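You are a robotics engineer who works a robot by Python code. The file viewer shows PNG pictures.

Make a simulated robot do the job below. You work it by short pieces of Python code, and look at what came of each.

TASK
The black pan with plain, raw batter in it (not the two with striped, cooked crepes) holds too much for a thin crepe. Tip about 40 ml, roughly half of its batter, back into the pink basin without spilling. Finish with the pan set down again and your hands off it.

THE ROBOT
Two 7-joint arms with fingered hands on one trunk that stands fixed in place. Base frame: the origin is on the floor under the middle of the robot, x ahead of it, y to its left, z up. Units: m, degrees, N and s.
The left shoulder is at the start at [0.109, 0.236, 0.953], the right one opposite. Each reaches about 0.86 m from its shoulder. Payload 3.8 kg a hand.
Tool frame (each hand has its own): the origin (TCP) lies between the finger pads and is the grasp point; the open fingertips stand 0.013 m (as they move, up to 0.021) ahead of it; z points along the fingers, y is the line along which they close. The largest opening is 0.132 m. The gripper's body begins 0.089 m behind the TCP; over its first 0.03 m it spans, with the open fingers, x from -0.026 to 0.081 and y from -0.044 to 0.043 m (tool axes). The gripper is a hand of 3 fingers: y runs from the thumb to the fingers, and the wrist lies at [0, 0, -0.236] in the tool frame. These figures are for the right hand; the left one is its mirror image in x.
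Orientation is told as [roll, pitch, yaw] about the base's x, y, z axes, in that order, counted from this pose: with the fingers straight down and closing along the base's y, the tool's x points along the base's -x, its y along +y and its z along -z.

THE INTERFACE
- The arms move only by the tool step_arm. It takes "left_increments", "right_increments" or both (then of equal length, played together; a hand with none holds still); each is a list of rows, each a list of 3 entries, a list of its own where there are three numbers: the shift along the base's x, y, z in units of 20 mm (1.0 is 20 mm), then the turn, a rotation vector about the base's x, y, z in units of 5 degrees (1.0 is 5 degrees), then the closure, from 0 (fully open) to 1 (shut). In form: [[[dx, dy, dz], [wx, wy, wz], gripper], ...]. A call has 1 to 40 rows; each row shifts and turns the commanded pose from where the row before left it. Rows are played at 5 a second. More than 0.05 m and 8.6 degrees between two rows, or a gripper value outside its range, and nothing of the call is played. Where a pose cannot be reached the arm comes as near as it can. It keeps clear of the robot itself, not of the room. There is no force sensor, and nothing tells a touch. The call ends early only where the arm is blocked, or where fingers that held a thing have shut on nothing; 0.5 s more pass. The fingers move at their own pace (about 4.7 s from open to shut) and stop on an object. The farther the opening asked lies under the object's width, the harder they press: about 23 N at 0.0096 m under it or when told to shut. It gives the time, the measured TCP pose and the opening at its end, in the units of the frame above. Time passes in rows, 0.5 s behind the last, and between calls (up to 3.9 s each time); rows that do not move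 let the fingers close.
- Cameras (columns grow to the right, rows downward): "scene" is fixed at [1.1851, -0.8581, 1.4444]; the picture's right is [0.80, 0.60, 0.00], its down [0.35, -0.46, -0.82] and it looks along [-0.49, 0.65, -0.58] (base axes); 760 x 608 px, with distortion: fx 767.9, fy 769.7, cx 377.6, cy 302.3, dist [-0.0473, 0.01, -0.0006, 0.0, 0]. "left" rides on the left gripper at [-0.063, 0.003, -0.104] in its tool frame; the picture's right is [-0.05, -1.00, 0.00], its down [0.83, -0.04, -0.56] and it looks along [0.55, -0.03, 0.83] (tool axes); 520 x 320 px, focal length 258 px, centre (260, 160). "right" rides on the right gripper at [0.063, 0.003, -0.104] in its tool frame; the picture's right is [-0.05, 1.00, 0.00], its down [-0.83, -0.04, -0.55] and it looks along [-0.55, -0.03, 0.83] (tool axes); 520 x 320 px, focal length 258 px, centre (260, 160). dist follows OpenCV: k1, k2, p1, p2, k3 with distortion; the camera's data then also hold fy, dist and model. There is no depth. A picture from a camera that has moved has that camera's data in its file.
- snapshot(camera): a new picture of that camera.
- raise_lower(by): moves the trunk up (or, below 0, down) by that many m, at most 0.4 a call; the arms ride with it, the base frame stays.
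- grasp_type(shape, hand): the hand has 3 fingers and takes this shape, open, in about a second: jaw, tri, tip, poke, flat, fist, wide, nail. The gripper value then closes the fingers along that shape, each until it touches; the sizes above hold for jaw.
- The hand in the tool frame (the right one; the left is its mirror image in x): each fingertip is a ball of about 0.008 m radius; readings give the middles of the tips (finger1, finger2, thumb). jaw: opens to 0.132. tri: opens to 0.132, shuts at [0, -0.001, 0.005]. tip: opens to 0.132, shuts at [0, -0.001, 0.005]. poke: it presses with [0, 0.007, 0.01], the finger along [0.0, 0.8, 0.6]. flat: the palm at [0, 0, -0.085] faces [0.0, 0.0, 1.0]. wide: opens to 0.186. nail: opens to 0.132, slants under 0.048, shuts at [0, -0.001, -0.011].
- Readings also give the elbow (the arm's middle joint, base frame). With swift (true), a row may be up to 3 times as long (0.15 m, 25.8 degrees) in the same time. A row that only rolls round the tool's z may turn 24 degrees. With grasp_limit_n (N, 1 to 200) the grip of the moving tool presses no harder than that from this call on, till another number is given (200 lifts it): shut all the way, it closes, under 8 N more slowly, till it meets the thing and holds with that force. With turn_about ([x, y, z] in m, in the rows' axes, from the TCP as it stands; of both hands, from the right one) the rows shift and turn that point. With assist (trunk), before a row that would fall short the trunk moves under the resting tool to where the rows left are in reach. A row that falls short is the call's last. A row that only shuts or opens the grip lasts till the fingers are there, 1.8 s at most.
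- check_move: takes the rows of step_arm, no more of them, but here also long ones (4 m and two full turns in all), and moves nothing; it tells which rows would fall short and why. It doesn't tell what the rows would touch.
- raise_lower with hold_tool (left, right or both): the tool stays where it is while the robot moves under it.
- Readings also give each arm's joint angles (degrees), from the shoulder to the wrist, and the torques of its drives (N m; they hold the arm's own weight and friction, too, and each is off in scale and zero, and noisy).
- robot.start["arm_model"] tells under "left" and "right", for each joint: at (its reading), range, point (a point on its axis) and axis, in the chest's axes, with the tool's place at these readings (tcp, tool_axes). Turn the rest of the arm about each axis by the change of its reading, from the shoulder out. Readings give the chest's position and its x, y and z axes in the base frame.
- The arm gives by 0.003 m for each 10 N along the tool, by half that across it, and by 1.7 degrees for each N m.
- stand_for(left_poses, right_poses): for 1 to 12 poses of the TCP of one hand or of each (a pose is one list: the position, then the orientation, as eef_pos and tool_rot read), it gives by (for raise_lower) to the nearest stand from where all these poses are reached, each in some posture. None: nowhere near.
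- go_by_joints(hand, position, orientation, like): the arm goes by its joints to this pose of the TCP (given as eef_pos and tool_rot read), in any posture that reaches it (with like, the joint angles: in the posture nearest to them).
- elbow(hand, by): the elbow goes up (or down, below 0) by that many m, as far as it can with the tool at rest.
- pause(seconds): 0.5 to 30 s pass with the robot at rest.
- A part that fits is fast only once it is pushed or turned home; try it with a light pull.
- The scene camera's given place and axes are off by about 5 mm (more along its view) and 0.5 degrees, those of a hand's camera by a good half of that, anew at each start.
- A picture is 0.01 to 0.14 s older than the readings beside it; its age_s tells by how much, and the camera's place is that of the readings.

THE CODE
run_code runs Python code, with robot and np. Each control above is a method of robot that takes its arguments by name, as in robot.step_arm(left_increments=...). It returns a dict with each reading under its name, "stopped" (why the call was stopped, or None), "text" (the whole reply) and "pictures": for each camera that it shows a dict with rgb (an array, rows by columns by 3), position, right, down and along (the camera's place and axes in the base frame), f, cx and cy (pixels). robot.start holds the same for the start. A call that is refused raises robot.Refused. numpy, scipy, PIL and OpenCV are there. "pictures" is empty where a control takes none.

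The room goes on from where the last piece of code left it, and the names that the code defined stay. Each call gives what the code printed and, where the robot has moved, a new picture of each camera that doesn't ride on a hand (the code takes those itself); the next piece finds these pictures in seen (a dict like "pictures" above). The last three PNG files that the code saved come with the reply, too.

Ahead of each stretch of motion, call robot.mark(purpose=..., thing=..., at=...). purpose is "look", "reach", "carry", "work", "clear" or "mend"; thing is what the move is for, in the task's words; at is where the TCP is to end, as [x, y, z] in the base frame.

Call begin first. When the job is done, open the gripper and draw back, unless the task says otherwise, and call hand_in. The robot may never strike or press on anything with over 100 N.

Request:
begin()

```text
The code runs in /workdir/runs/start0.
t: 0.0
left_eef_pos: [0.4959, 0.1943, 0.8154]
left_tool_rot: [0.0, 0.0, 0.0]
left_finger_gap: 0.1319
left_shape: jaw
left_fingertips: [[-0.0122, 0.0741, 0.0047], [0.0122, 0.0744, 0.0046], [0.0, -0.0745, 0.0045]]
left_joint angles: [100.8, 65.3, -38.6, 110.8, -87.3, 113.5, -22.5]
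left_joint torques: [13.43, 6.07, 4.63, 0.47, -0.18, 0.17, -0.03]
left_elbow: [0.3634, 0.4349, 0.928]
right_eef_pos: [0.564, -0.2703, 0.895]
right_tool_rot: [0.0, -0.1, -0.1]
right_finger_gap: 0.1319
right_shape: jaw
right_fingertips: [[0.0114, 0.0745, 0.0047], [-0.0126, 0.0744, 0.005], [0.0008, -0.0753, 0.0045]]
right_joint angles: [116.5, 72.0, -48.8, 88.2, -84.5, 115.2, 135.5]
right_joint torques: [18.41, 4.2, 7.73, -0.6, 0.15, -0.07, -0.11]
right_elbow: [0.3543, -0.4405, 1.0026]
trunk travel left (down, up): [-0.252, 0.23]
chest position: [0.0633, -0.0002, 0.9567]
chest axes: [[0.8167, 0.0002, -0.577], [-0.0002, 1.0, 0.0], [0.577, 0.0001, 0.8167]]
at 0 s; pictures: scene
```

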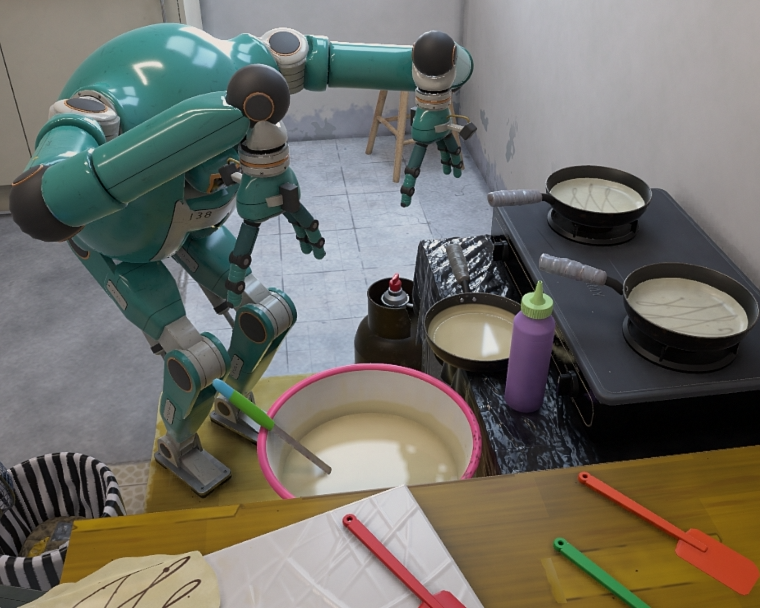

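```python
from PIL import Image
import cv2
print(robot.start.keys())
P={}
for c in ['scene','left','right']:
    r=robot.snapshot(camera=c)
    p=r['pictures'][c]; P[c]=p
    print(c,{k:v for k,v in p.items() if k!='rgb'})
    im=Image.fromarray(p['rgb']); im=im.resize((im.width*2,im.height*2),Image.LANCZOS); im.save(f'{c}0.png')
print(robot.start['arm_model'])
print(r['text'])
```

```text
dict_keys(['stopped', 'text', 't', 'left_eef_pos', 'left_tool_rot', 'left_finger_gap', 'left_shape', 'left_fingertips', 'left_joint angles', 'left_joint torques', 'left_elbow', 'right_eef_pos', 'right_tool_rot', 'right_finger_gap', 'right_shape', 'right_fingertips', 'right_joint angles', 'right_joint torques', 'right_elbow', 'trunk travel left (down, up)', 'chest position', 'chest axes', 'pictures', 'arm_model'])
scene {'position': array([ 1.1851, -0.8581,  1.4444]), 'right': array([0.7973, 0.6036, 0.    ]), 'down': array([ 0.3473, -0.4588, -0.8179]), 'along': array([-0.4936,  0.6521, -0.5754]), 'f': 767.9, 'cx': 377.6, 'cy': 302.3, 'fy': 769.7, 'dist': array([-0.0473,  0.01  , -0.0006,  0.    ,  0.    ]), 'model': 'radial', 'age_s': 0.089}
left {'position': array([0.56  , 0.1956, 0.9172]), 'right': array([ 5.320e-02, -9.985e-01,  3.000e-04]), 'down': array([-0.8308, -0.0442,  0.5549]), 'along': array([-0.5541, -0.0298, -0.8319]), 'f': 257.6, 'cx': 260.0, 'cy': 160.0, 'age_s': 0.102}
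right {'position': array([ 0.4999, -0.2676,  0.9993]), 'right': array([0.051 , 0.9987, 0.001 ]), 'down': array([ 0.8303, -0.043 ,  0.5556]), 'along': array([ 0.5549, -0.0275, -0.8314]), 'f': 257.6, 'cx': 260.0, 'cy': 160.0, 'age_s': 0.095}
{'left': {'at': [100.76, 65.33, -38.59, 110.8, -87.33, 113.45, -22.53], 'range': [[-66.0, 170.0], [-23.0, 147.0], [-147.0, 147.0], [2.0, 144.0], [-164.0, 164.0], [-115.0, 115.0], [-172.0, 172.0]], 'point': [[0.02, 0.1739, 0.0], [0.04, 0.2358, 0.0231], [0.1034, 0.301, 0.0559], [0.2606, 0.4341, 0.153], [0.2874, 0.3652, 0.2199], [0.2991, 0.1937, 0.3267], [0.3308, 0.1937, 0.2818]], 'axis': [[0.0, -0.9553, -0.2955], [-0.1867, -0.2903, 0.9385], [-0.6555, -0.6747, -0.3391], [0.6884, -0.3493, -0.6358], [-0.0576, 0.8474, -0.5278], [0.7544, 0.3832, 0.533], [-0.577, 0.0, 0.8168]], 'slides': [False, False, False, False, False, False, False], 'tcp': [0.4355, 0.1937, 0.1337], 'tool_axes': [[-0.8168, -0.0001, -0.577], [-0.0001, 1.0, 0.0], [0.577, 0.0, -0.8168]]}, 'right': {'at': [116.54, 72.03, -48.76, 88.16, -84.52, 115.16, 135.54], 'range': [[-66.0, 170.0], [-23.0, 147.0], [-147.0, 147.0], [2.0, 144.0], [-164.0, 164.0], [-115.0, 115.0], [-172.0, 172.0]], 'point': [[0.02, -0.1739, 0.0], [0.0383, -0.2342, 0.0282], [0.0881, -0.3024, 0.0753], [0.2119, -0.4417, 0.206], [0.2527, -0.4017, 0.2877], [0.3077, -0.2709, 0.432], [0.3395, -0.2709, 0.3871]], 'axis': [[0.0, -0.9553, 0.2955], [0.4469, -0.2644, -0.8546], [0.5151, -0.705, 0.4874], [-0.8182, -0.2351, 0.5247], [0.2717, 0.6462, 0.7132], [-0.5824, 0.7004, -0.4126], [0.5779, -0.0002, -0.8161]], 'slides': [False, False, False, False, False, False, False], 'tcp': [0.4443, -0.2709, 0.2391], 'tool_axes': [[-0.8161, -0.0001, -0.5779], [0.0, 1.0, -0.0003], [0.5779, -0.0002, -0.8161]]}}
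taken
at 0 s; pictures: scene0.png, left0.png, right0.png
```

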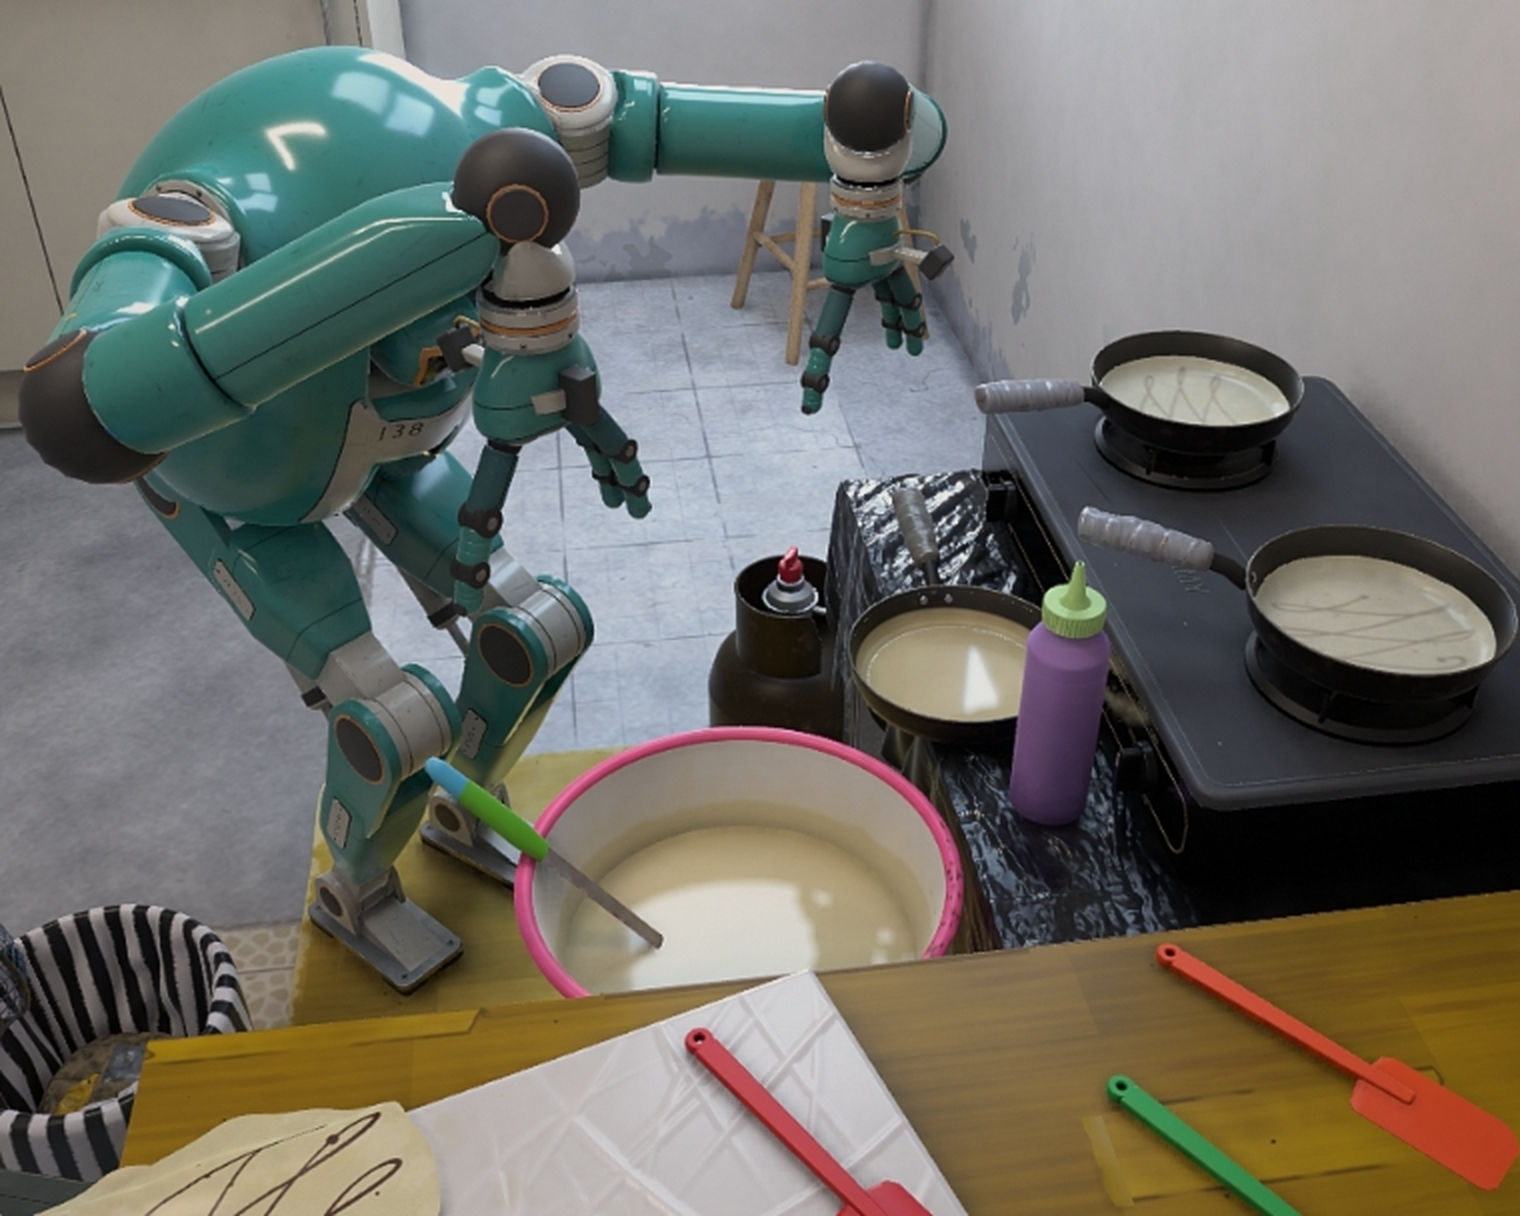

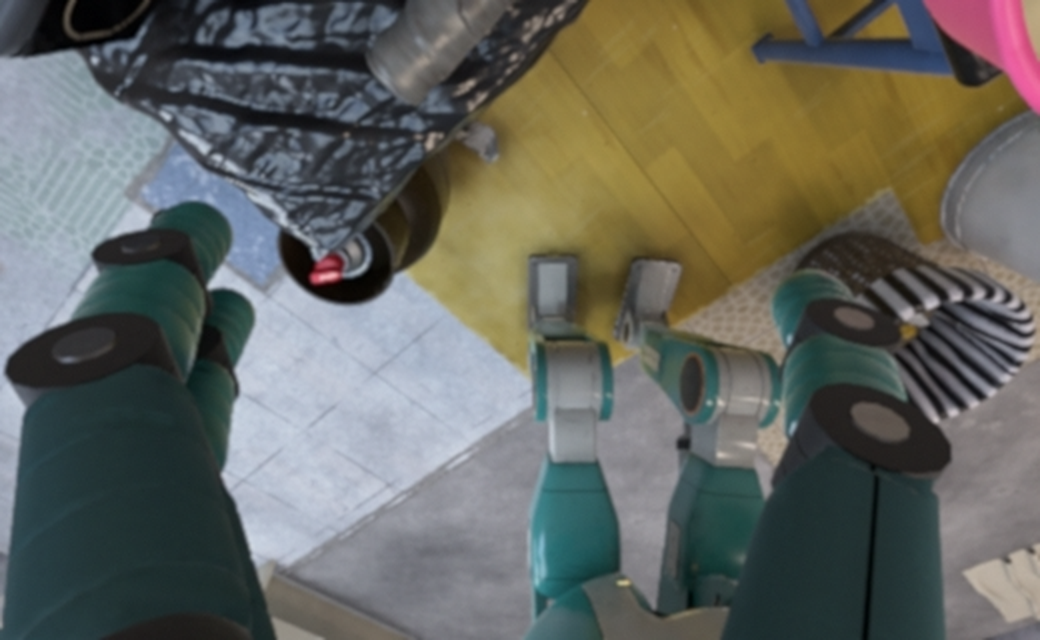

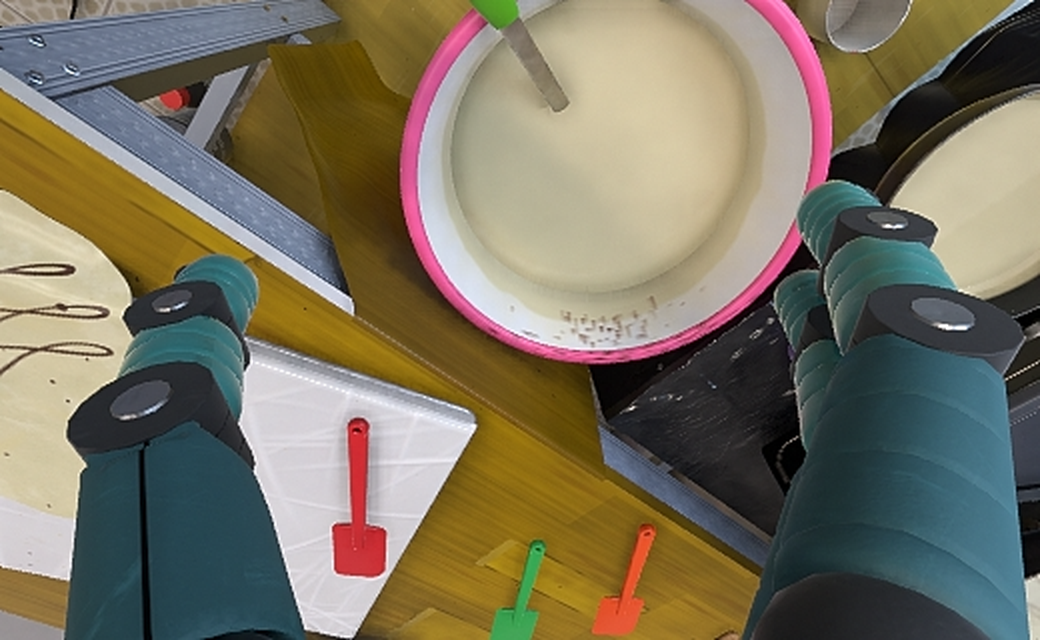

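```python
from scipy.spatial.transform import Rotation as Rot
from scipy.optimize import least_squares
def camR(p):
    R=np.array([p['right'],p['down'],p['along']],float)
    u,s,vt=np.linalg.svd(R); return u@vt
def Kd(p):
    K=np.array([[p['f'],0,p['cx']],[0,p.get('fy',p['f']),p['cy']],[0,0,1]],float)
    return K,np.array(p.get('dist',np.zeros(5)),float)
def proj(p,X):
    X=np.atleast_2d(np.array(X,float)); K,d=Kd(p)
    Xc=(X-p['position'])@camR(p).T
    uv,_=cv2.projectPoints(Xc,np.zeros(3),np.zeros(3),K,d)
    return uv.reshape(-1,2)
def ray(p,uv):
    K,d=Kd(p); uv=np.array(uv,float).reshape(-1,1,2)
    n=cv2.undistortPoints(uv,K,d).reshape(-1,2)
    v=np.c_[n,np.ones(len(n))]@camR(p)
    return v/np.linalg.norm(v,axis=1,keepdims=True)
def onz(p,uv,z):
    v=ray(p,uv); t=(z-p['position'][2])/v[:,2]
    return p['position']+v*t[:,None]
def tri(obs):
    A=np.zeros((3,3));b=np.zeros(3)
    for p,uv in obs:
        v=ray(p,uv)[0]; M=np.eye(3)-np.outer(v,v); A+=M; b+=M@p['position']
    X=np.linalg.solve(A,b)
    return X,[np.round(proj(p,X)[0]-uv,1) for p,uv in obs]
def crop(p,box,s,name,pts=None,curves=None,grid=20,gamma=1.0):
    x0,y0,x1,y1=box
    rgb=p['rgb'] if isinstance(p,dict) else p
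    a=rgb[y0:y1,x0:x1]
    if gamma!=1: a=(255*(a/255.)**gamma).astype(np.uint8)
    im=cv2.resize(np.ascontiguousarray(a),None,fx=s,fy=s,interpolation=cv2.INTER_CUBIC)
    T=lambda q:(int(round((q[0]-x0+.5)*s-.5)),int(round((q[1]-y0+.5)*s-.5)))
    if grid:
        for x in range((x0//grid+1)*grid,x1,grid):
            X=T((x,0))[0]; cv2.line(im,(X,0),(X,8),(255,255,0),1); cv2.putText(im,str(x),(X-12,20),0,0.4,(255,255,0),1)
        for y in range((y0//grid+1)*grid,y1,grid):
            Y=T((0,y))[1]; cv2.line(im,(0,Y),(8,Y),(255,255,0),1); cv2.putText(im,str(y),(10,Y+4),0,0.4,(255,255,0),1)
    cols=[(255,0,0),(0,255,0),(0,160,255),(255,0,255),(0,255,255),(255,140,0)]
    if curves is not None:
        for i,c in enumerate(curves):
            for q in c:
                if np.all(np.abs(q)<5000): cv2.circle(im,T(q),1,cols[i%6],-1)
    if pts is not None:
        for q in pts: cv2.circle(im,T(q),4,(255,0,0),1)
    Image.fromarray(im).save(name)
def avg(cam,n=6):
    ps=[robot.snapshot(camera=cam)['pictures'][cam] for _ in range(n)]
    p=dict(ps[-1]); p['rgb']=np.mean([q['rgb'] for q in ps],0).round().astype(np.uint8); return p
S0=avg('scene');L0=avg('left');R0=avg('right')
print(np.abs(S0['rgb'].astype(int)-P['scene']['rgb']).mean())
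crop(S0,(400,225,580,425),6,'a.png',gamma=0.7)
crop(S0,(200,340,520,520),4,'b.png')
crop(R0,(180,0,520,220),4,'c.png',gamma=0.7)
```

```text
0.6193025738688828
at 0 s; pictures: a.png, b.png, c.png
```

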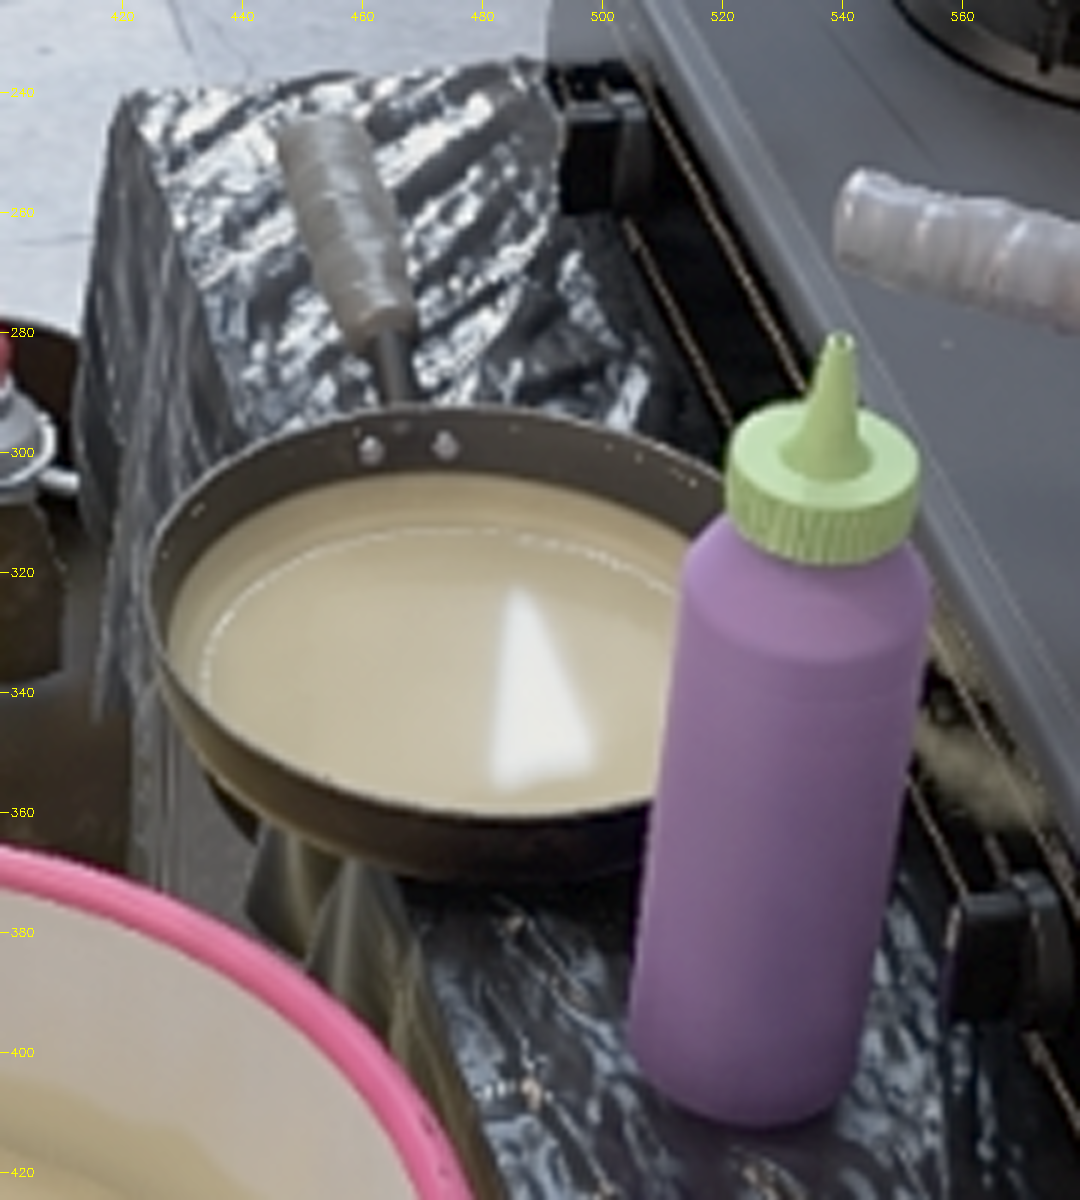

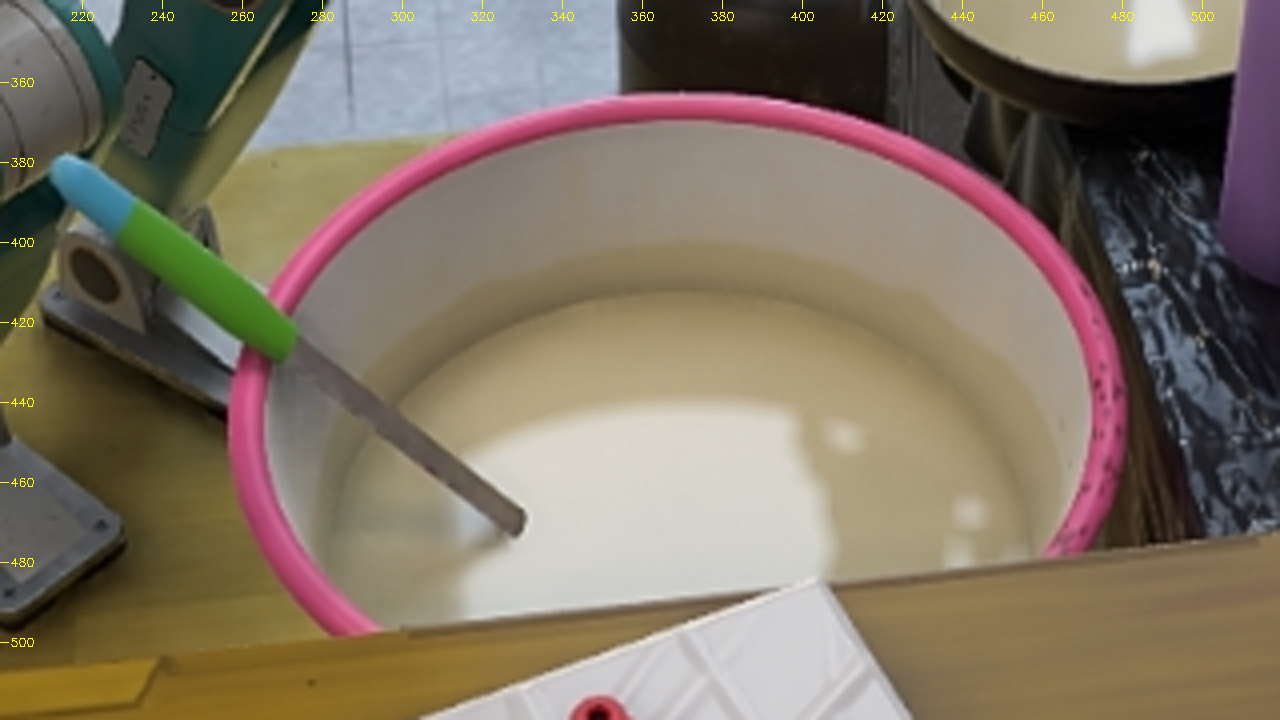

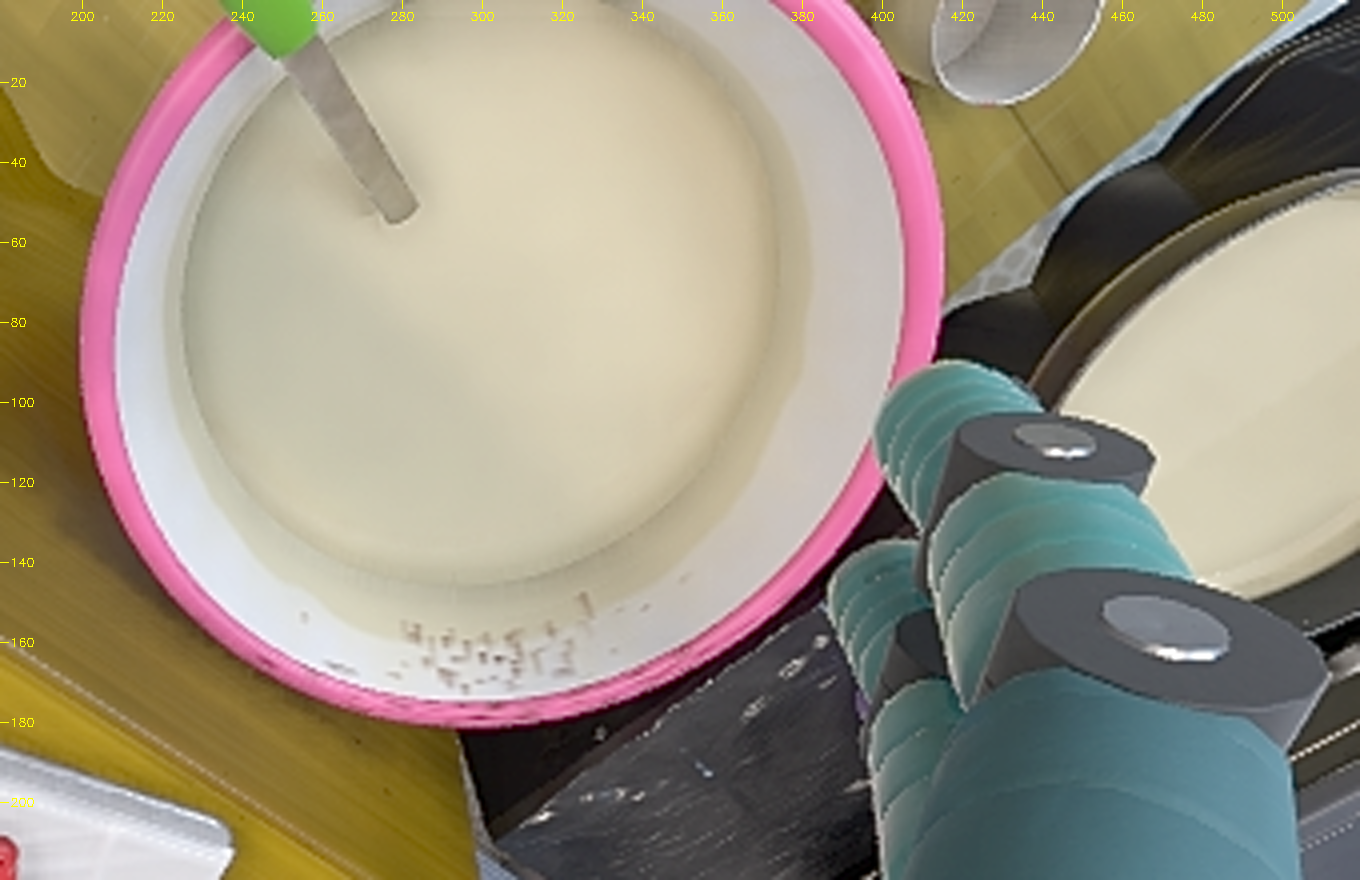

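```python
def un(box,s,pts): return np.array([[(x+.5)/s-.5+box[0],(y+.5)/s-.5+box[1]] for x,y in pts])
def circ(c,r,n=200,R=np.eye(3)):
    t=np.linspace(0,2*np.pi,n); return np.array(c)+np.c_[r*np.cos(t),r*np.sin(t),0*t]@R.T
def fitcirc(obs,x0,fixz=None):
    def res(x):
        z=x[2] if fixz is None else fixz
        return np.concatenate([np.linalg.norm(onz(p,uv,z)[:,:2]-x[:2],axis=1)-x[3] for p,uv in obs])
    s=least_squares(res,x0); return s.x,np.sqrt(np.mean(s.fun**2))
bS=un((200,340),4,[(247,430),(262,520),(310,590),(290,290),(350,218),(450,155),(560,120),(690,106),(820,120),(940,165),(1040,240),(1095,330),(1108,420),(1090,505)])
bR=un((180,0),4,[(97,340),(110,230),(150,135),(205,62),(110,470),(160,580),(250,665),(360,705),(480,714),(620,690),(740,630),(850,515),(918,330),(922,230),(895,120),(840,35)])
basin,e=fitcirc([(S0,bS),(R0,bR)],[.6,-.2,.6,.16]);print('basin',basin,e)
pS=un((400,225),6,[(148,600),(165,530),(230,462),(320,420),(400,406),(500,408),(600,428),(700,465),(165,665),(230,735),(320,785),(420,812),(520,820),(620,812)])
pR=un((180,0),4,[(1065,400),(1110,342),(1180,275),(1260,220),(1340,184)])
pan,e=fitcirc([(S0,pS),(R0,pR)],[.6,.1,.6,.1]);print('pan',pan,e)
print('ladle enters',tri([(S0,un((200,340),4,[(520,525)])[0]),(R0,un((180,0),4,[(402,216)])[0])]))
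print('ladle green',tri([(S0,un((200,340),4,[(288,347)])[0]),(R0,un((180,0),4,[(295,45)])[0])]))
print('handle end',tri([(S0,un((400,225),6,[(318,135)])[0]),(L0,np.array([396,74])/2)]))
print('gas valve',tri([(S0,np.array([793,558])/2),(L0,np.array([326,271])/2)]))
print('red hole',tri([(S0,np.array([699,1040])/2-.25),(R0,np.array([359,428])/2-.25)]))
print('orange hole',tri([(S0,np.array([1169,954])/2-.25),(R0,np.array([647,531])/2-.25)]))
print('green hole',tri([(S0,np.array([1120,1086])/2-.25),(R0,np.array([537,548])/2-.25)]))
print('table corner',tri([(S0,np.array([843,482])/2-.25),(L0,np.array([322,256])/2-.25)]))
crop(L0,(120,0,340,140),6,'a.png',gamma=0.7)
crop(S0,(400,225,580,425),6,'b.png',gamma=0.7,curves=[proj(S0,circ(pan[:3],pan[3]))])
crop(S0,(470,140,760,400),4,'c.png',gamma=0.7)
```

```text
basin [ 0.65976555 -0.19678772  0.59711137  0.16566314] 0.006303142164327307
pan [0.67035058 0.12014073 0.62707849 0.10315521] 0.005156232113888037
ladle enters (array([ 0.60395978, -0.23021934,  0.51127091]), [array([-4.4,  1.5]), array([3.3, 2.6])])
ladle green (array([ 0.52873872, -0.2731539 ,  0.60118388]), [array([-3.6,  0.6]), array([3.3, 2.9])])
handle end (array([0.52549427, 0.24854567, 0.67471709]), [array([-1.8, -0.2]), array([-2.4, -4.1])])
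gas valve (array([0.29598088, 0.38579558, 0.43867108]), [array([-1.3, -0.7]), array([-0.6, -1.6])])
red hole (array([ 0.79476314, -0.4066563 ,  0.70696649]), [array([-4.2,  1.5]), array([2.9, 1.7])])
orange hole (array([ 0.98561239, -0.1555301 ,  0.68127389]), [array([-3.5,  4.2]), array([2.9, 2.4])])
green hole (array([ 1.0064424 , -0.27020225,  0.68286035]), [array([-4.2,  3.9]), array([2.6, 2.2])])
table corner (array([0.4069461 , 0.31700046, 0.61591185]), [array([-1.7, -0.8]), array([-1.3, -3. ])])
at 0 s; pictures: a.png, b.png, c.png
```

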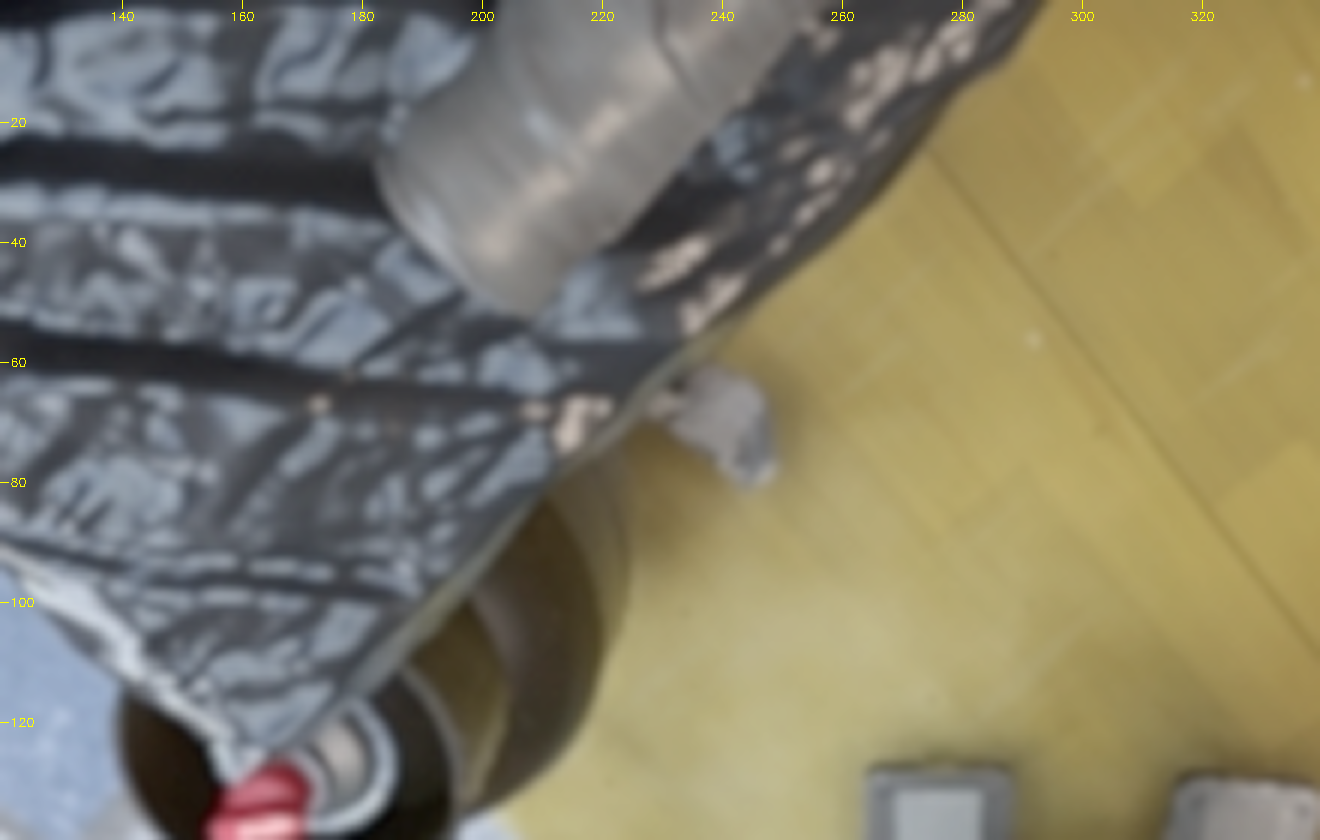

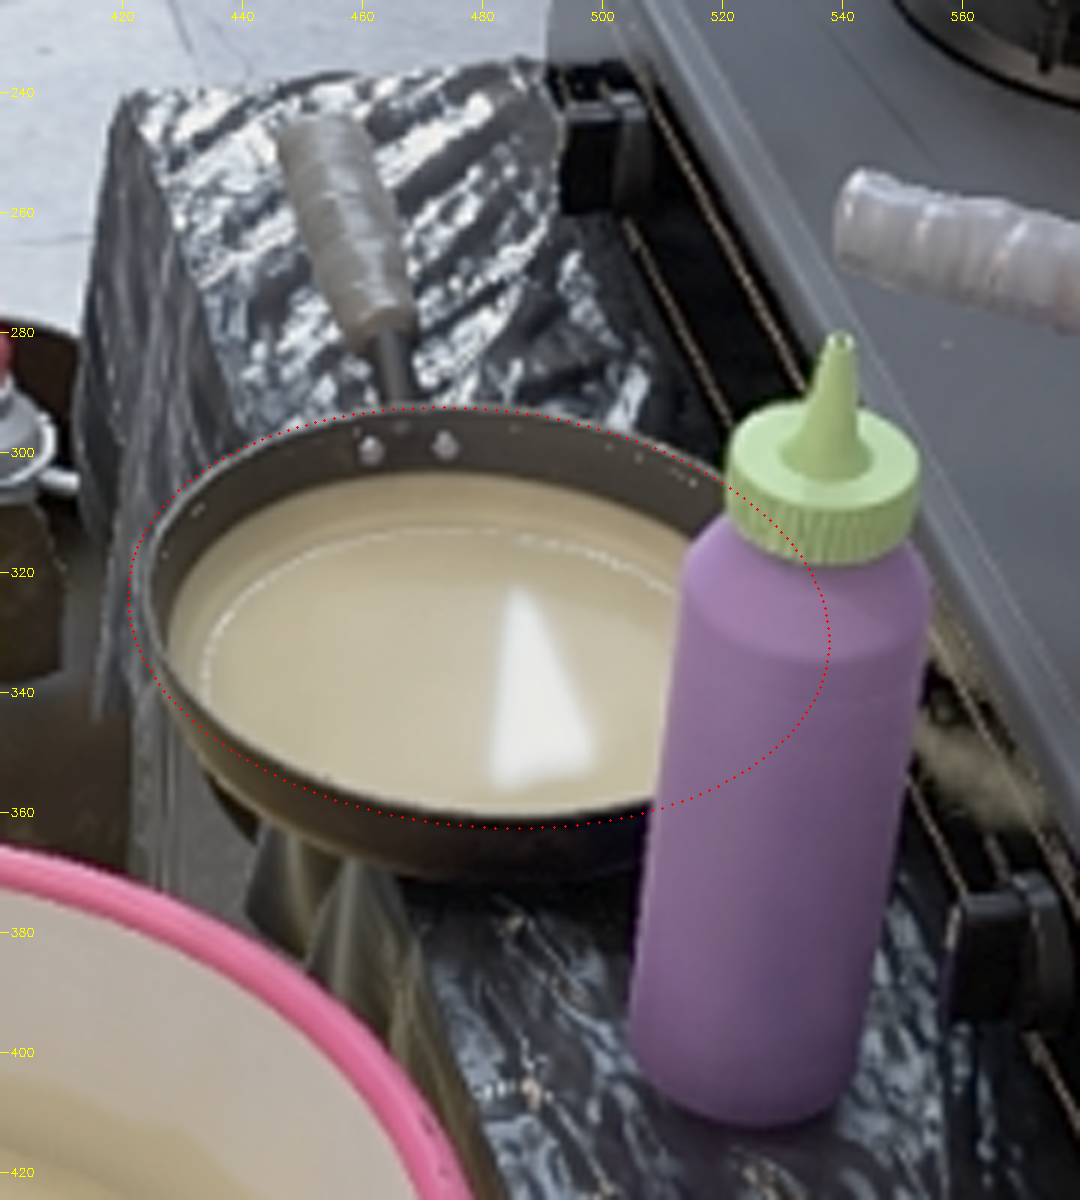

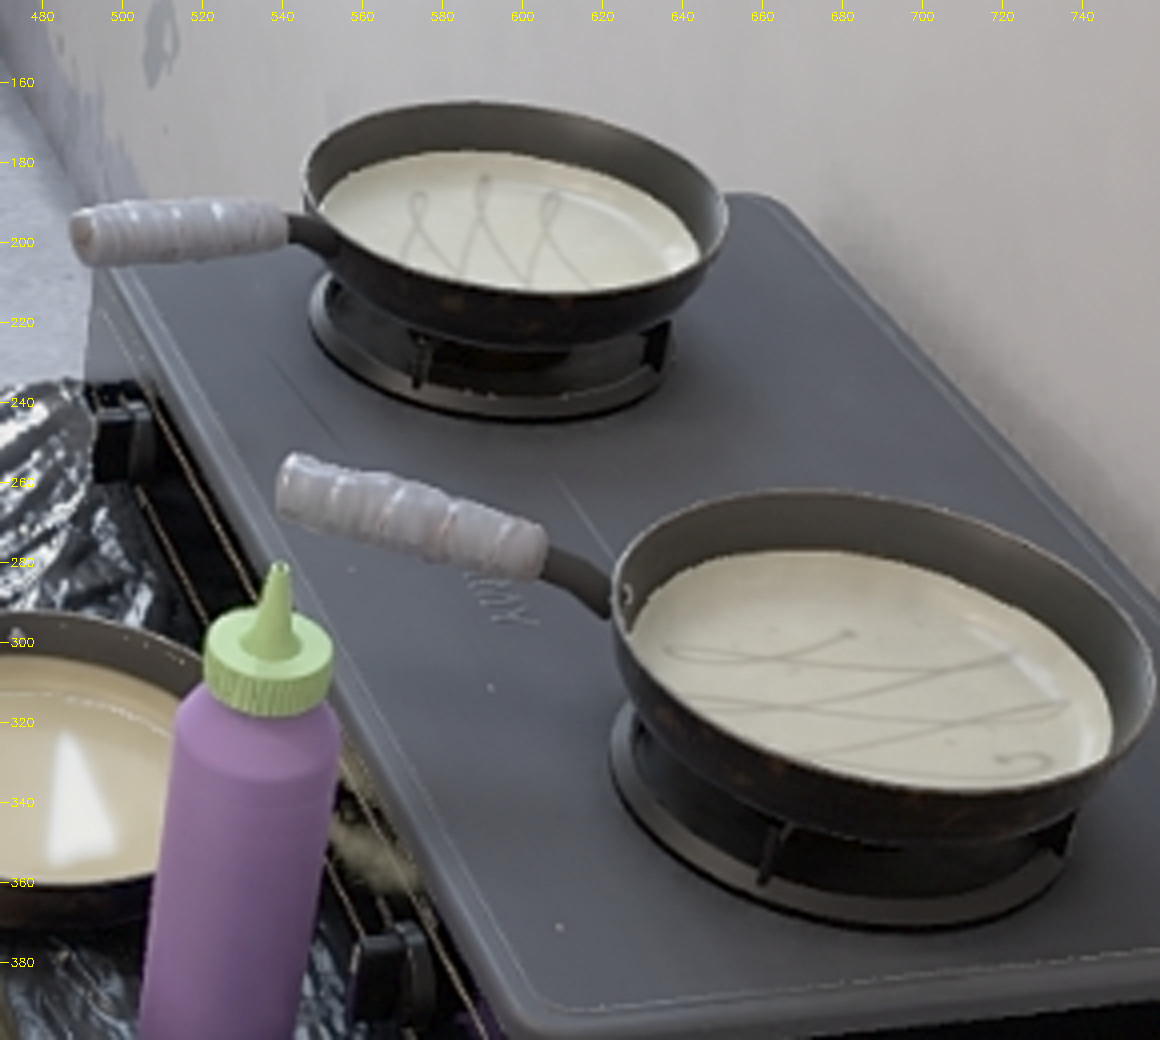

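```python
R00=np.diag([-1.,1,-1])
def toolR(rpy): return Rot.from_euler('xyz',rpy,degrees=True).as_matrix()@R00
def rpy_of(R): return Rot.from_matrix(R@R00.T).as_euler('xyz',degrees=True)
def pose(r,h): return np.array(r[h+'_eef_pos'],float),toolR(r[h+'_tool_rot'])
def tips(r,h):
    p,R=pose(r,h); return p+np.array(r[h+'_fingertips'])@R.T
st=robot.start
tl=tips(st,'left');tr=tips(st,'right')
wl=pose(st,'left')[0]+[0,0,.236];wr=pose(st,'right')[0]+[0,0,.236]
print(proj(S0,tl),proj(S0,tr))
crop(S0,(380,20,500,220),6,'a.png',pts=proj(S0,np.r_[tl,[wl]]),gamma=.7)
crop(S0,(210,190,350,320),8,'b.png',pts=proj(S0,np.r_[tr,[wr]]),gamma=.7)
def sph(p,c,r):
    v=np.array(c)-p['position']; d=np.linalg.norm(v); v/=d
    a=np.cross(v,[1,.3,.2]);a/=np.linalg.norm(a);b=np.cross(v,a)
    t=np.linspace(0,2*np.pi,60)
    rr=r*np.sqrt(1-(r/d)**2); cc=np.array(c)-v*r*r/d
    return proj(p,cc+rr*(np.outer(np.cos(t),a)+np.outer(np.sin(t),b)))
crop(L0,(60,80,460,200),4,'c1.png',curves=[sph(L0,c,.008) for c in tl],gamma=.7)
crop(R0,(60,80,460,200),4,'c2.png',curves=[sph(R0,c,.008) for c in tr],gamma=.7)
def stack(names,out,ax=0):
    Image.fromarray(np.concatenate([np.array(Image.open(n)) for n in names],ax)).save(out)
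    import os
    for n in names: os.remove(n)
stack(['c1.png','c2.png'],'c.png')
```

```text
[[452.55979722 177.00713992]
 [441.70889438 173.43455968]
 [400.87668342 204.95198952]] [[302.19187457 251.42933676]
 [315.24398423 257.15484861]
 [228.58385012 303.77474715]]
at 0 s; pictures: a.png, b.png, c.png
```

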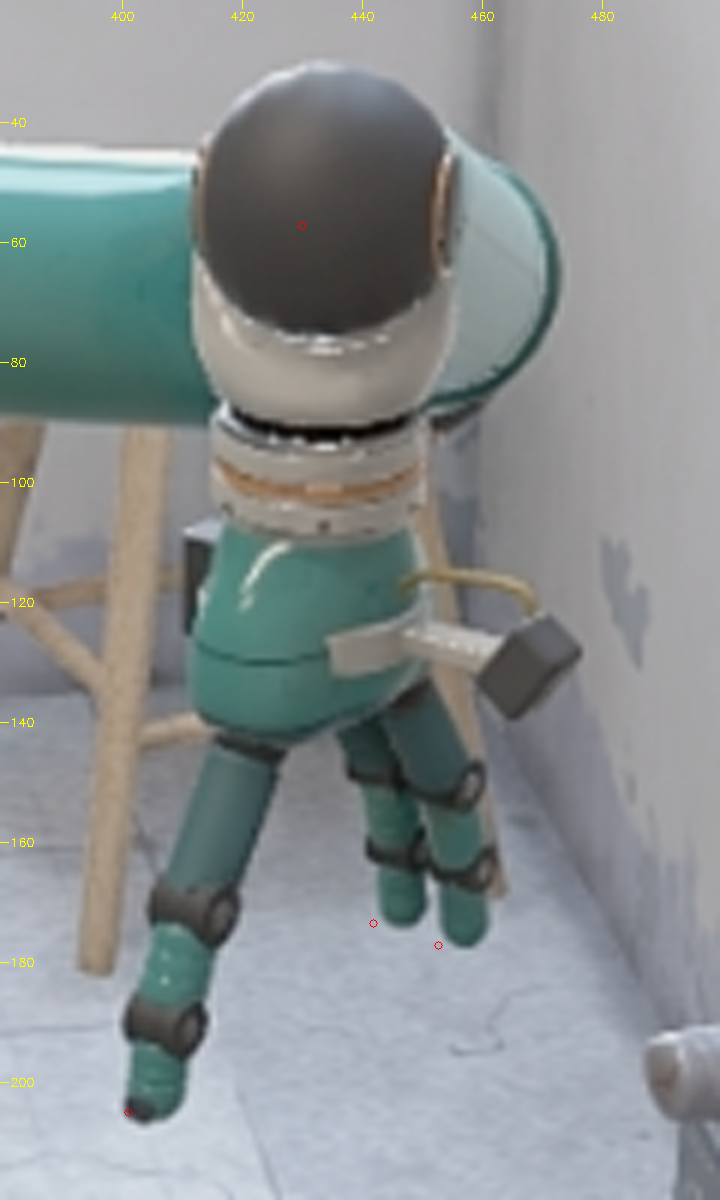

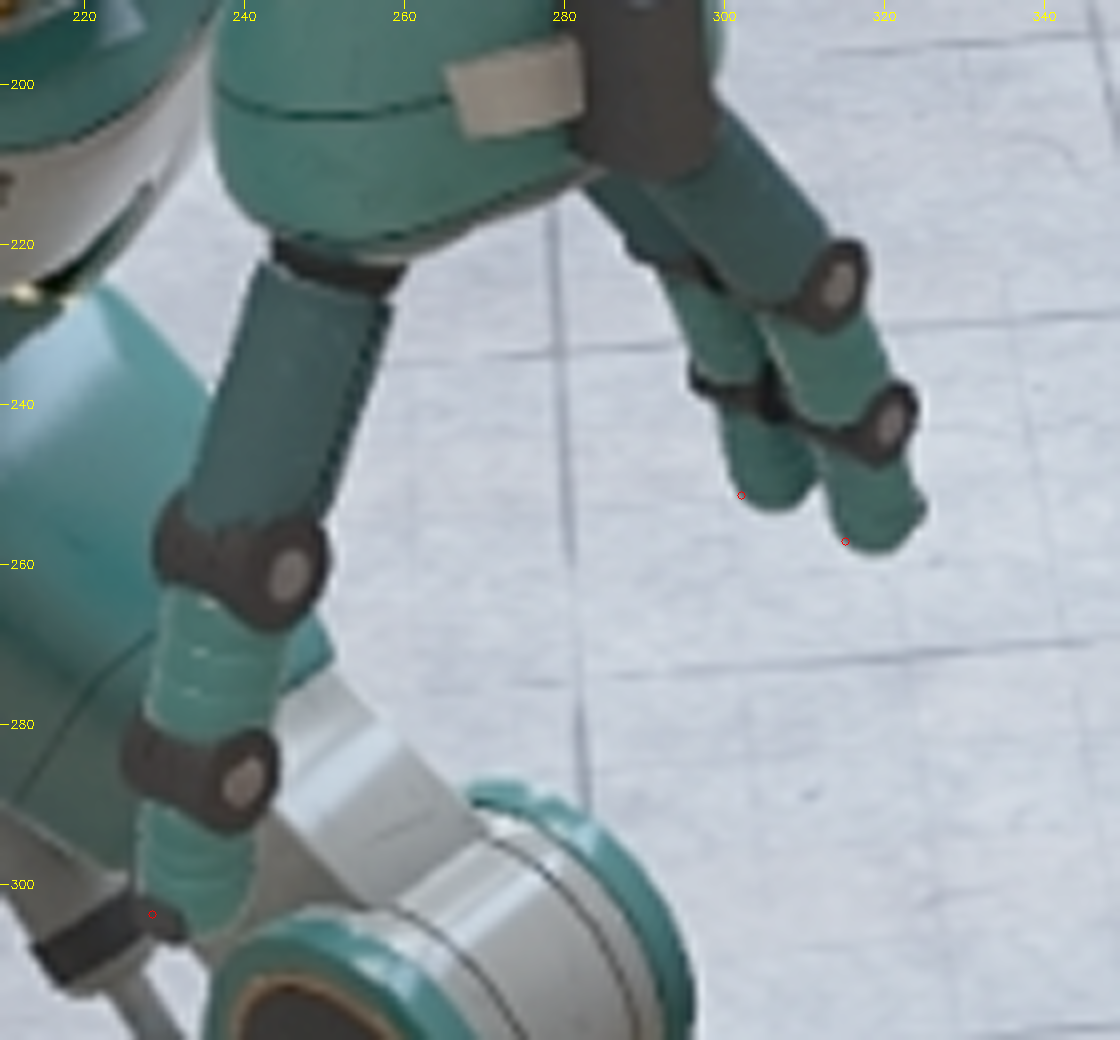

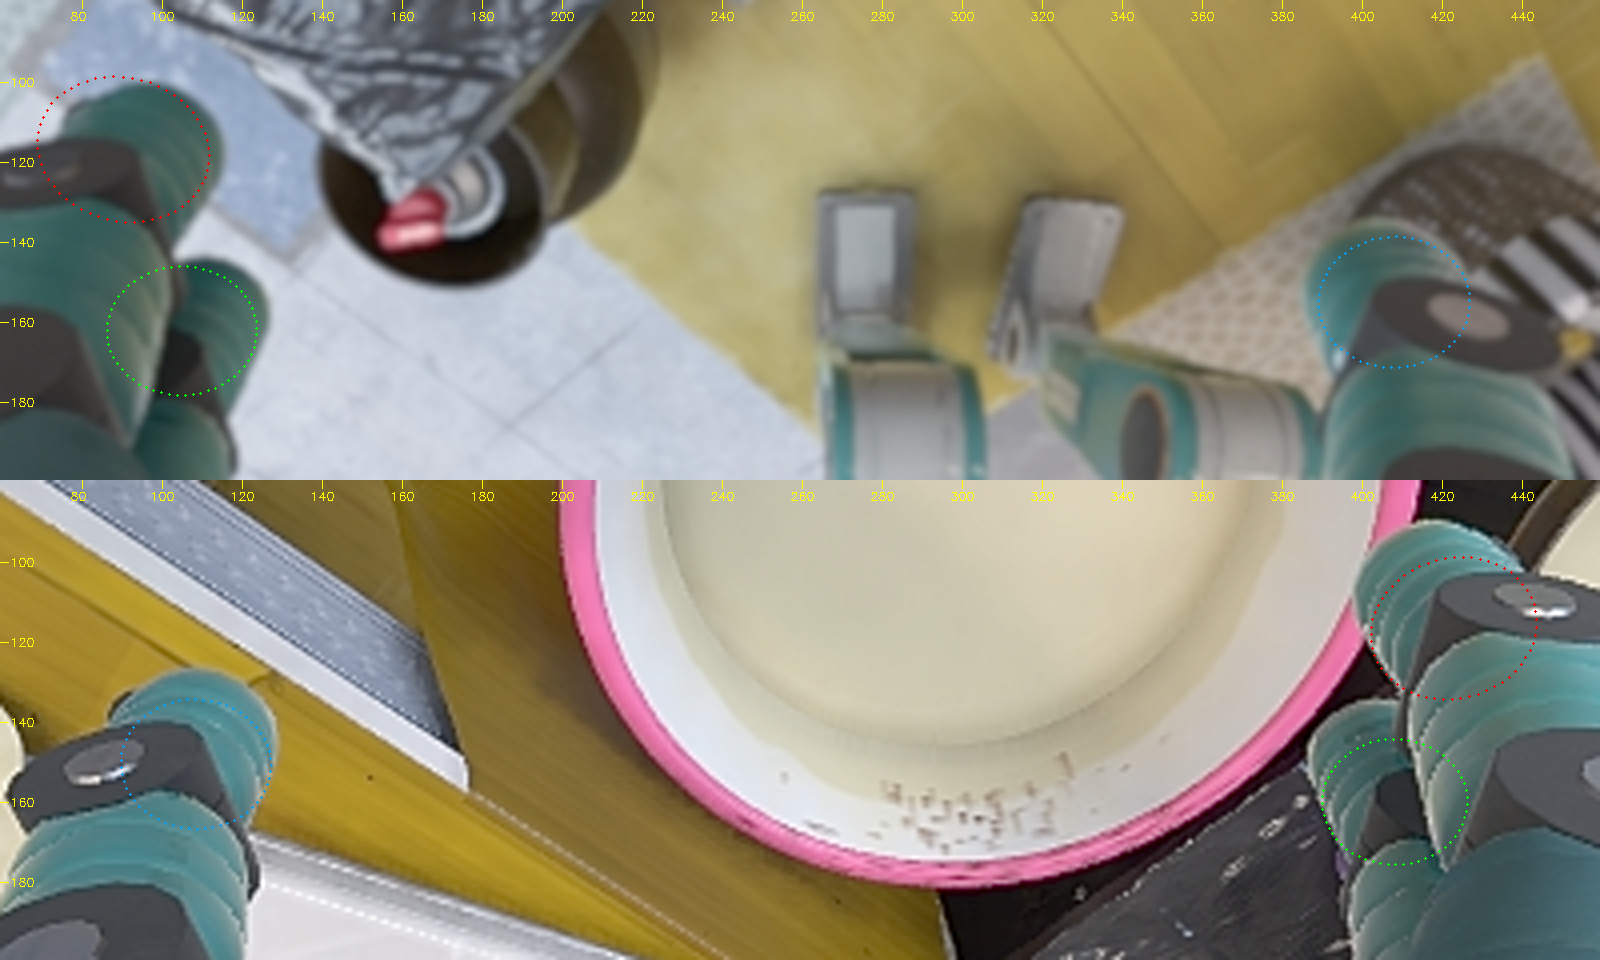

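```python
def corr(p,d):
    q=dict(p); R=camR(p); q['position']=p['position']+np.array(d[:3])@R
    R2=Rot.from_rotvec(d[3:]).as_matrix().T@R
    q['right'],q['down'],q['along']=R2; return q
knownS=[(tl[0],(457.0,173.2)),(tl[1],(446.7,169.9)),(tl[2],(405.6,201.9)),(tr[0],(306.4,248.3)),(tr[1],(318.9,253.4)),(tr[2],(233.9,300.2)),(wl,(433.9,52.1)),(wr,(258.3,95.3))]
knownL=[(tl[i],proj(L0,tl[i])[0]+d) for i,d in enumerate([(2,1.5),(2,-1.5),(-1.5,-1)])]
knownR=[(tr[i],proj(R0,tr[i])[0]+d) for i,d in enumerate([(-3.5,-8.5),(-3.5,-9),(-0.5,-7)])]
SR=[(un((200,340),4,[(520,525)])[0],un((180,0),4,[(402,216)])[0]),(un((200,340),4,[(288,347)])[0],un((180,0),4,[(295,45)])[0]),
(np.array([699,1040])/2-.25,np.array([359,428])/2-.25),(np.array([1169,954])/2-.25,np.array([647,531])/2-.25),(np.array([1120,1086])/2-.25,np.array([537,548])/2-.25)]
SL=[(un((400,225),6,[(318,140)])[0],np.array([196.5,38.5])),(np.array([793,558])/2,np.array([326,271])/2),(np.array([843,482])/2-.25,np.array([322,256])/2-.25)]
def BA(x):
    dS,dL,dR=x[:6],x[6:12],x[12:18]; b=x[18:22]; pn=x[22:26]
    s,l,r=corr(S0,dS),corr(L0,dL),corr(R0,dR)
    o=[dS/np.array([.004,.004,.007,.007,.007,.007]),dL/np.array([.002,.002,.003,.004,.004,.004]),dR/np.array([.002,.002,.003,.004,.004,.004])]
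    for X,uv in knownS:o.append((proj(s,X)[0]-uv)/.8)
    for X,uv in knownL:o.append((proj(l,X)[0]-uv)/2)
    for X,uv in knownR:o.append((proj(r,X)[0]-uv)/2)
    def tr_(obs):
        X,_=tri(obs); return np.concatenate([proj(p,X)[0]-uv for p,uv in obs])
    for a,c in SR:o.append(tr_([(s,a),(r,c)])/.8)
    for a,c in SL:o.append(tr_([(s,a),(l,c)])/1.5)
    for p,uv in [(s,bS),(r,bR)]: o.append((np.linalg.norm(onz(p,uv,b[2])[:,:2]-b[:2],axis=1)-b[3])/.0012)
    for p,uv in [(s,pS),(r,pR)]: o.append((np.linalg.norm(onz(p,uv,pn[2])[:,:2]-pn[:2],axis=1)-pn[3])/.0012)
    return np.concatenate(o)
sol=least_squares(BA,np.r_[np.zeros(18),basin,pan],x_scale=.003)
np.set_printoptions(precision=4,suppress=True,linewidth=160)
x=sol.x; dS,dL,dR=x[:6],x[6:12],x[12:18]; basin=x[18:22]; pan=x[22:26]
print(dS,dL,dR,basin,pan,np.sqrt(np.mean(sol.fun**2)))
print(np.sqrt(np.diag(np.linalg.inv(sol.jac.T@sol.jac))))
s0,l0,r0=corr(S0,dS),corr(L0,dL),corr(R0,dR)
for a,c in SR: print(tri([(s0,a),(r0,c)]))
for a,c in SL: print(tri([(s0,a),(l0,c)]))
p2=un((470,140),4,[(612,610),(640,545),(720,502),(820,490),(950,510),(1060,560),(1140,630),(1155,690),(1120,755),(1050,785),(960,793),(850,778),(740,740),(650,680)])
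p3=un((470,140),4,[(304,190),(325,140),(400,108),(480,101),(580,115),(670,150),(726,205),(705,260),(640,287),(550,294),(450,282),(360,247)])
for z in [.74,.76,.78,.8,.82]:
    print(z,fitcirc([(s0,p2)],[.9,.2,z,.1],z),fitcirc([(s0,p3)],[.7,.4,z,.1],z))
for z in [.58,.59,.6,.61]: print(z,onz(s0,[(524,402)],z))
```

```text
[-0.001   0.0032  0.004  -0.0017 -0.0057  0.0044] [-0.      0.0002 -0.0013 -0.0005 -0.0001  0.0008] [ 0.0011  0.0028  0.     -0.0068 -0.0002  0.0015] [ 0.661  -0.2019  0.5995  0.1645] [0.6783 0.0926 0.641  0.0987] 0.7639528555033218
[0.0021 0.002  0.0028 0.0017 0.0017 0.002  0.0008 0.0007 0.0009 0.0036 0.0038 0.0035 0.0007 0.0007 0.0008 0.0032 0.0028 0.0025 0.0011 0.0011 0.0018 0.0007
 0.0012 0.0024 0.0021 0.0005]
(array([ 0.6052, -0.2349,  0.5135]), [array([-0.2,  0.1]), array([0.1, 0.1])])
(array([ 0.5298, -0.2769,  0.6007]), [array([ 0.5, -0.1]), array([-0.5, -0.4])])
(array([ 0.7958, -0.4106,  0.7092]), [array([ 0.4, -0.2]), array([-0.3, -0.2])])
(array([ 0.9829, -0.1615,  0.6855]), [array([-0.,  0.]), array([0., 0.])])
(array([ 1.0043, -0.275 ,  0.6869]), [array([-0.,  0.]), array([0., 0.])])
(array([0.5185, 0.2511, 0.6608]), [array([0.4, 0. ]), array([0.5, 0.8])])
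(array([0.2806, 0.3936, 0.4186]), [array([0.1, 0. ]), array([0. , 0.1])])
(array([0.3946, 0.3235, 0.5992]), [array([-0.3, -0.1]), array([-0.2, -0.5])])
0.74 (array([0.9722, 0.2368, 0.74  , 0.1049]), np.float64(0.001307470800108096)) (array([0.694 , 0.5077, 0.8077, 0.105 ]), np.float64(0.0009750099913234402))
0.76 (array([0.9782, 0.2055, 0.7606, 0.1019]), np.float64(0.001270087086781429)) (array([0.708 , 0.4687, 1.8396, 0.102 ]), np.float64(0.0009471321266376701))
0.78 (array([0.9842, 0.1742, 0.78  , 0.0989]), np.float64(0.0012327033734878968)) (array([0.722 , 0.4296, 0.7795, 0.099 ]), np.float64(0.0009192542620083861))
0.8 (array([0.9903, 0.1429, 0.8   , 0.0959]), np.float64(0.0011953196601946913)) (array([0.736 , 0.3906, 0.8162, 0.096 ]), np.float64(0.0008913763976334807))
0.82 (array([0.9963, 0.1116, 0.8224, 0.0929]), np.float64(0.0011579359475094992)) (array([0.75  , 0.3516, 0.8199, 0.093 ]), np.float64(0.0008634985328177119))
0.58 [[0.8057 0.0262 0.58  ]]
0.59 [[0.8101 0.0159 0.59  ]]
0.6 [[0.8145 0.0056 0.6   ]]
0.61 [[ 0.8189 -0.0047  0.61  ]]
at 0 s; pictures: none, as the robot has not moved
```

```python
crop(S0,(478,155,668,245),8,'a.png',gamma=0.55,grid=10)
crop(S0,(530,240,760,380),6,'b.png',gamma=0.55,grid=10)
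crop(S0,(415,235,535,385),9,'c.png',gamma=0.6,grid=10)
```

```text
at 0 s; pictures: a.png, b.png, c.png
```

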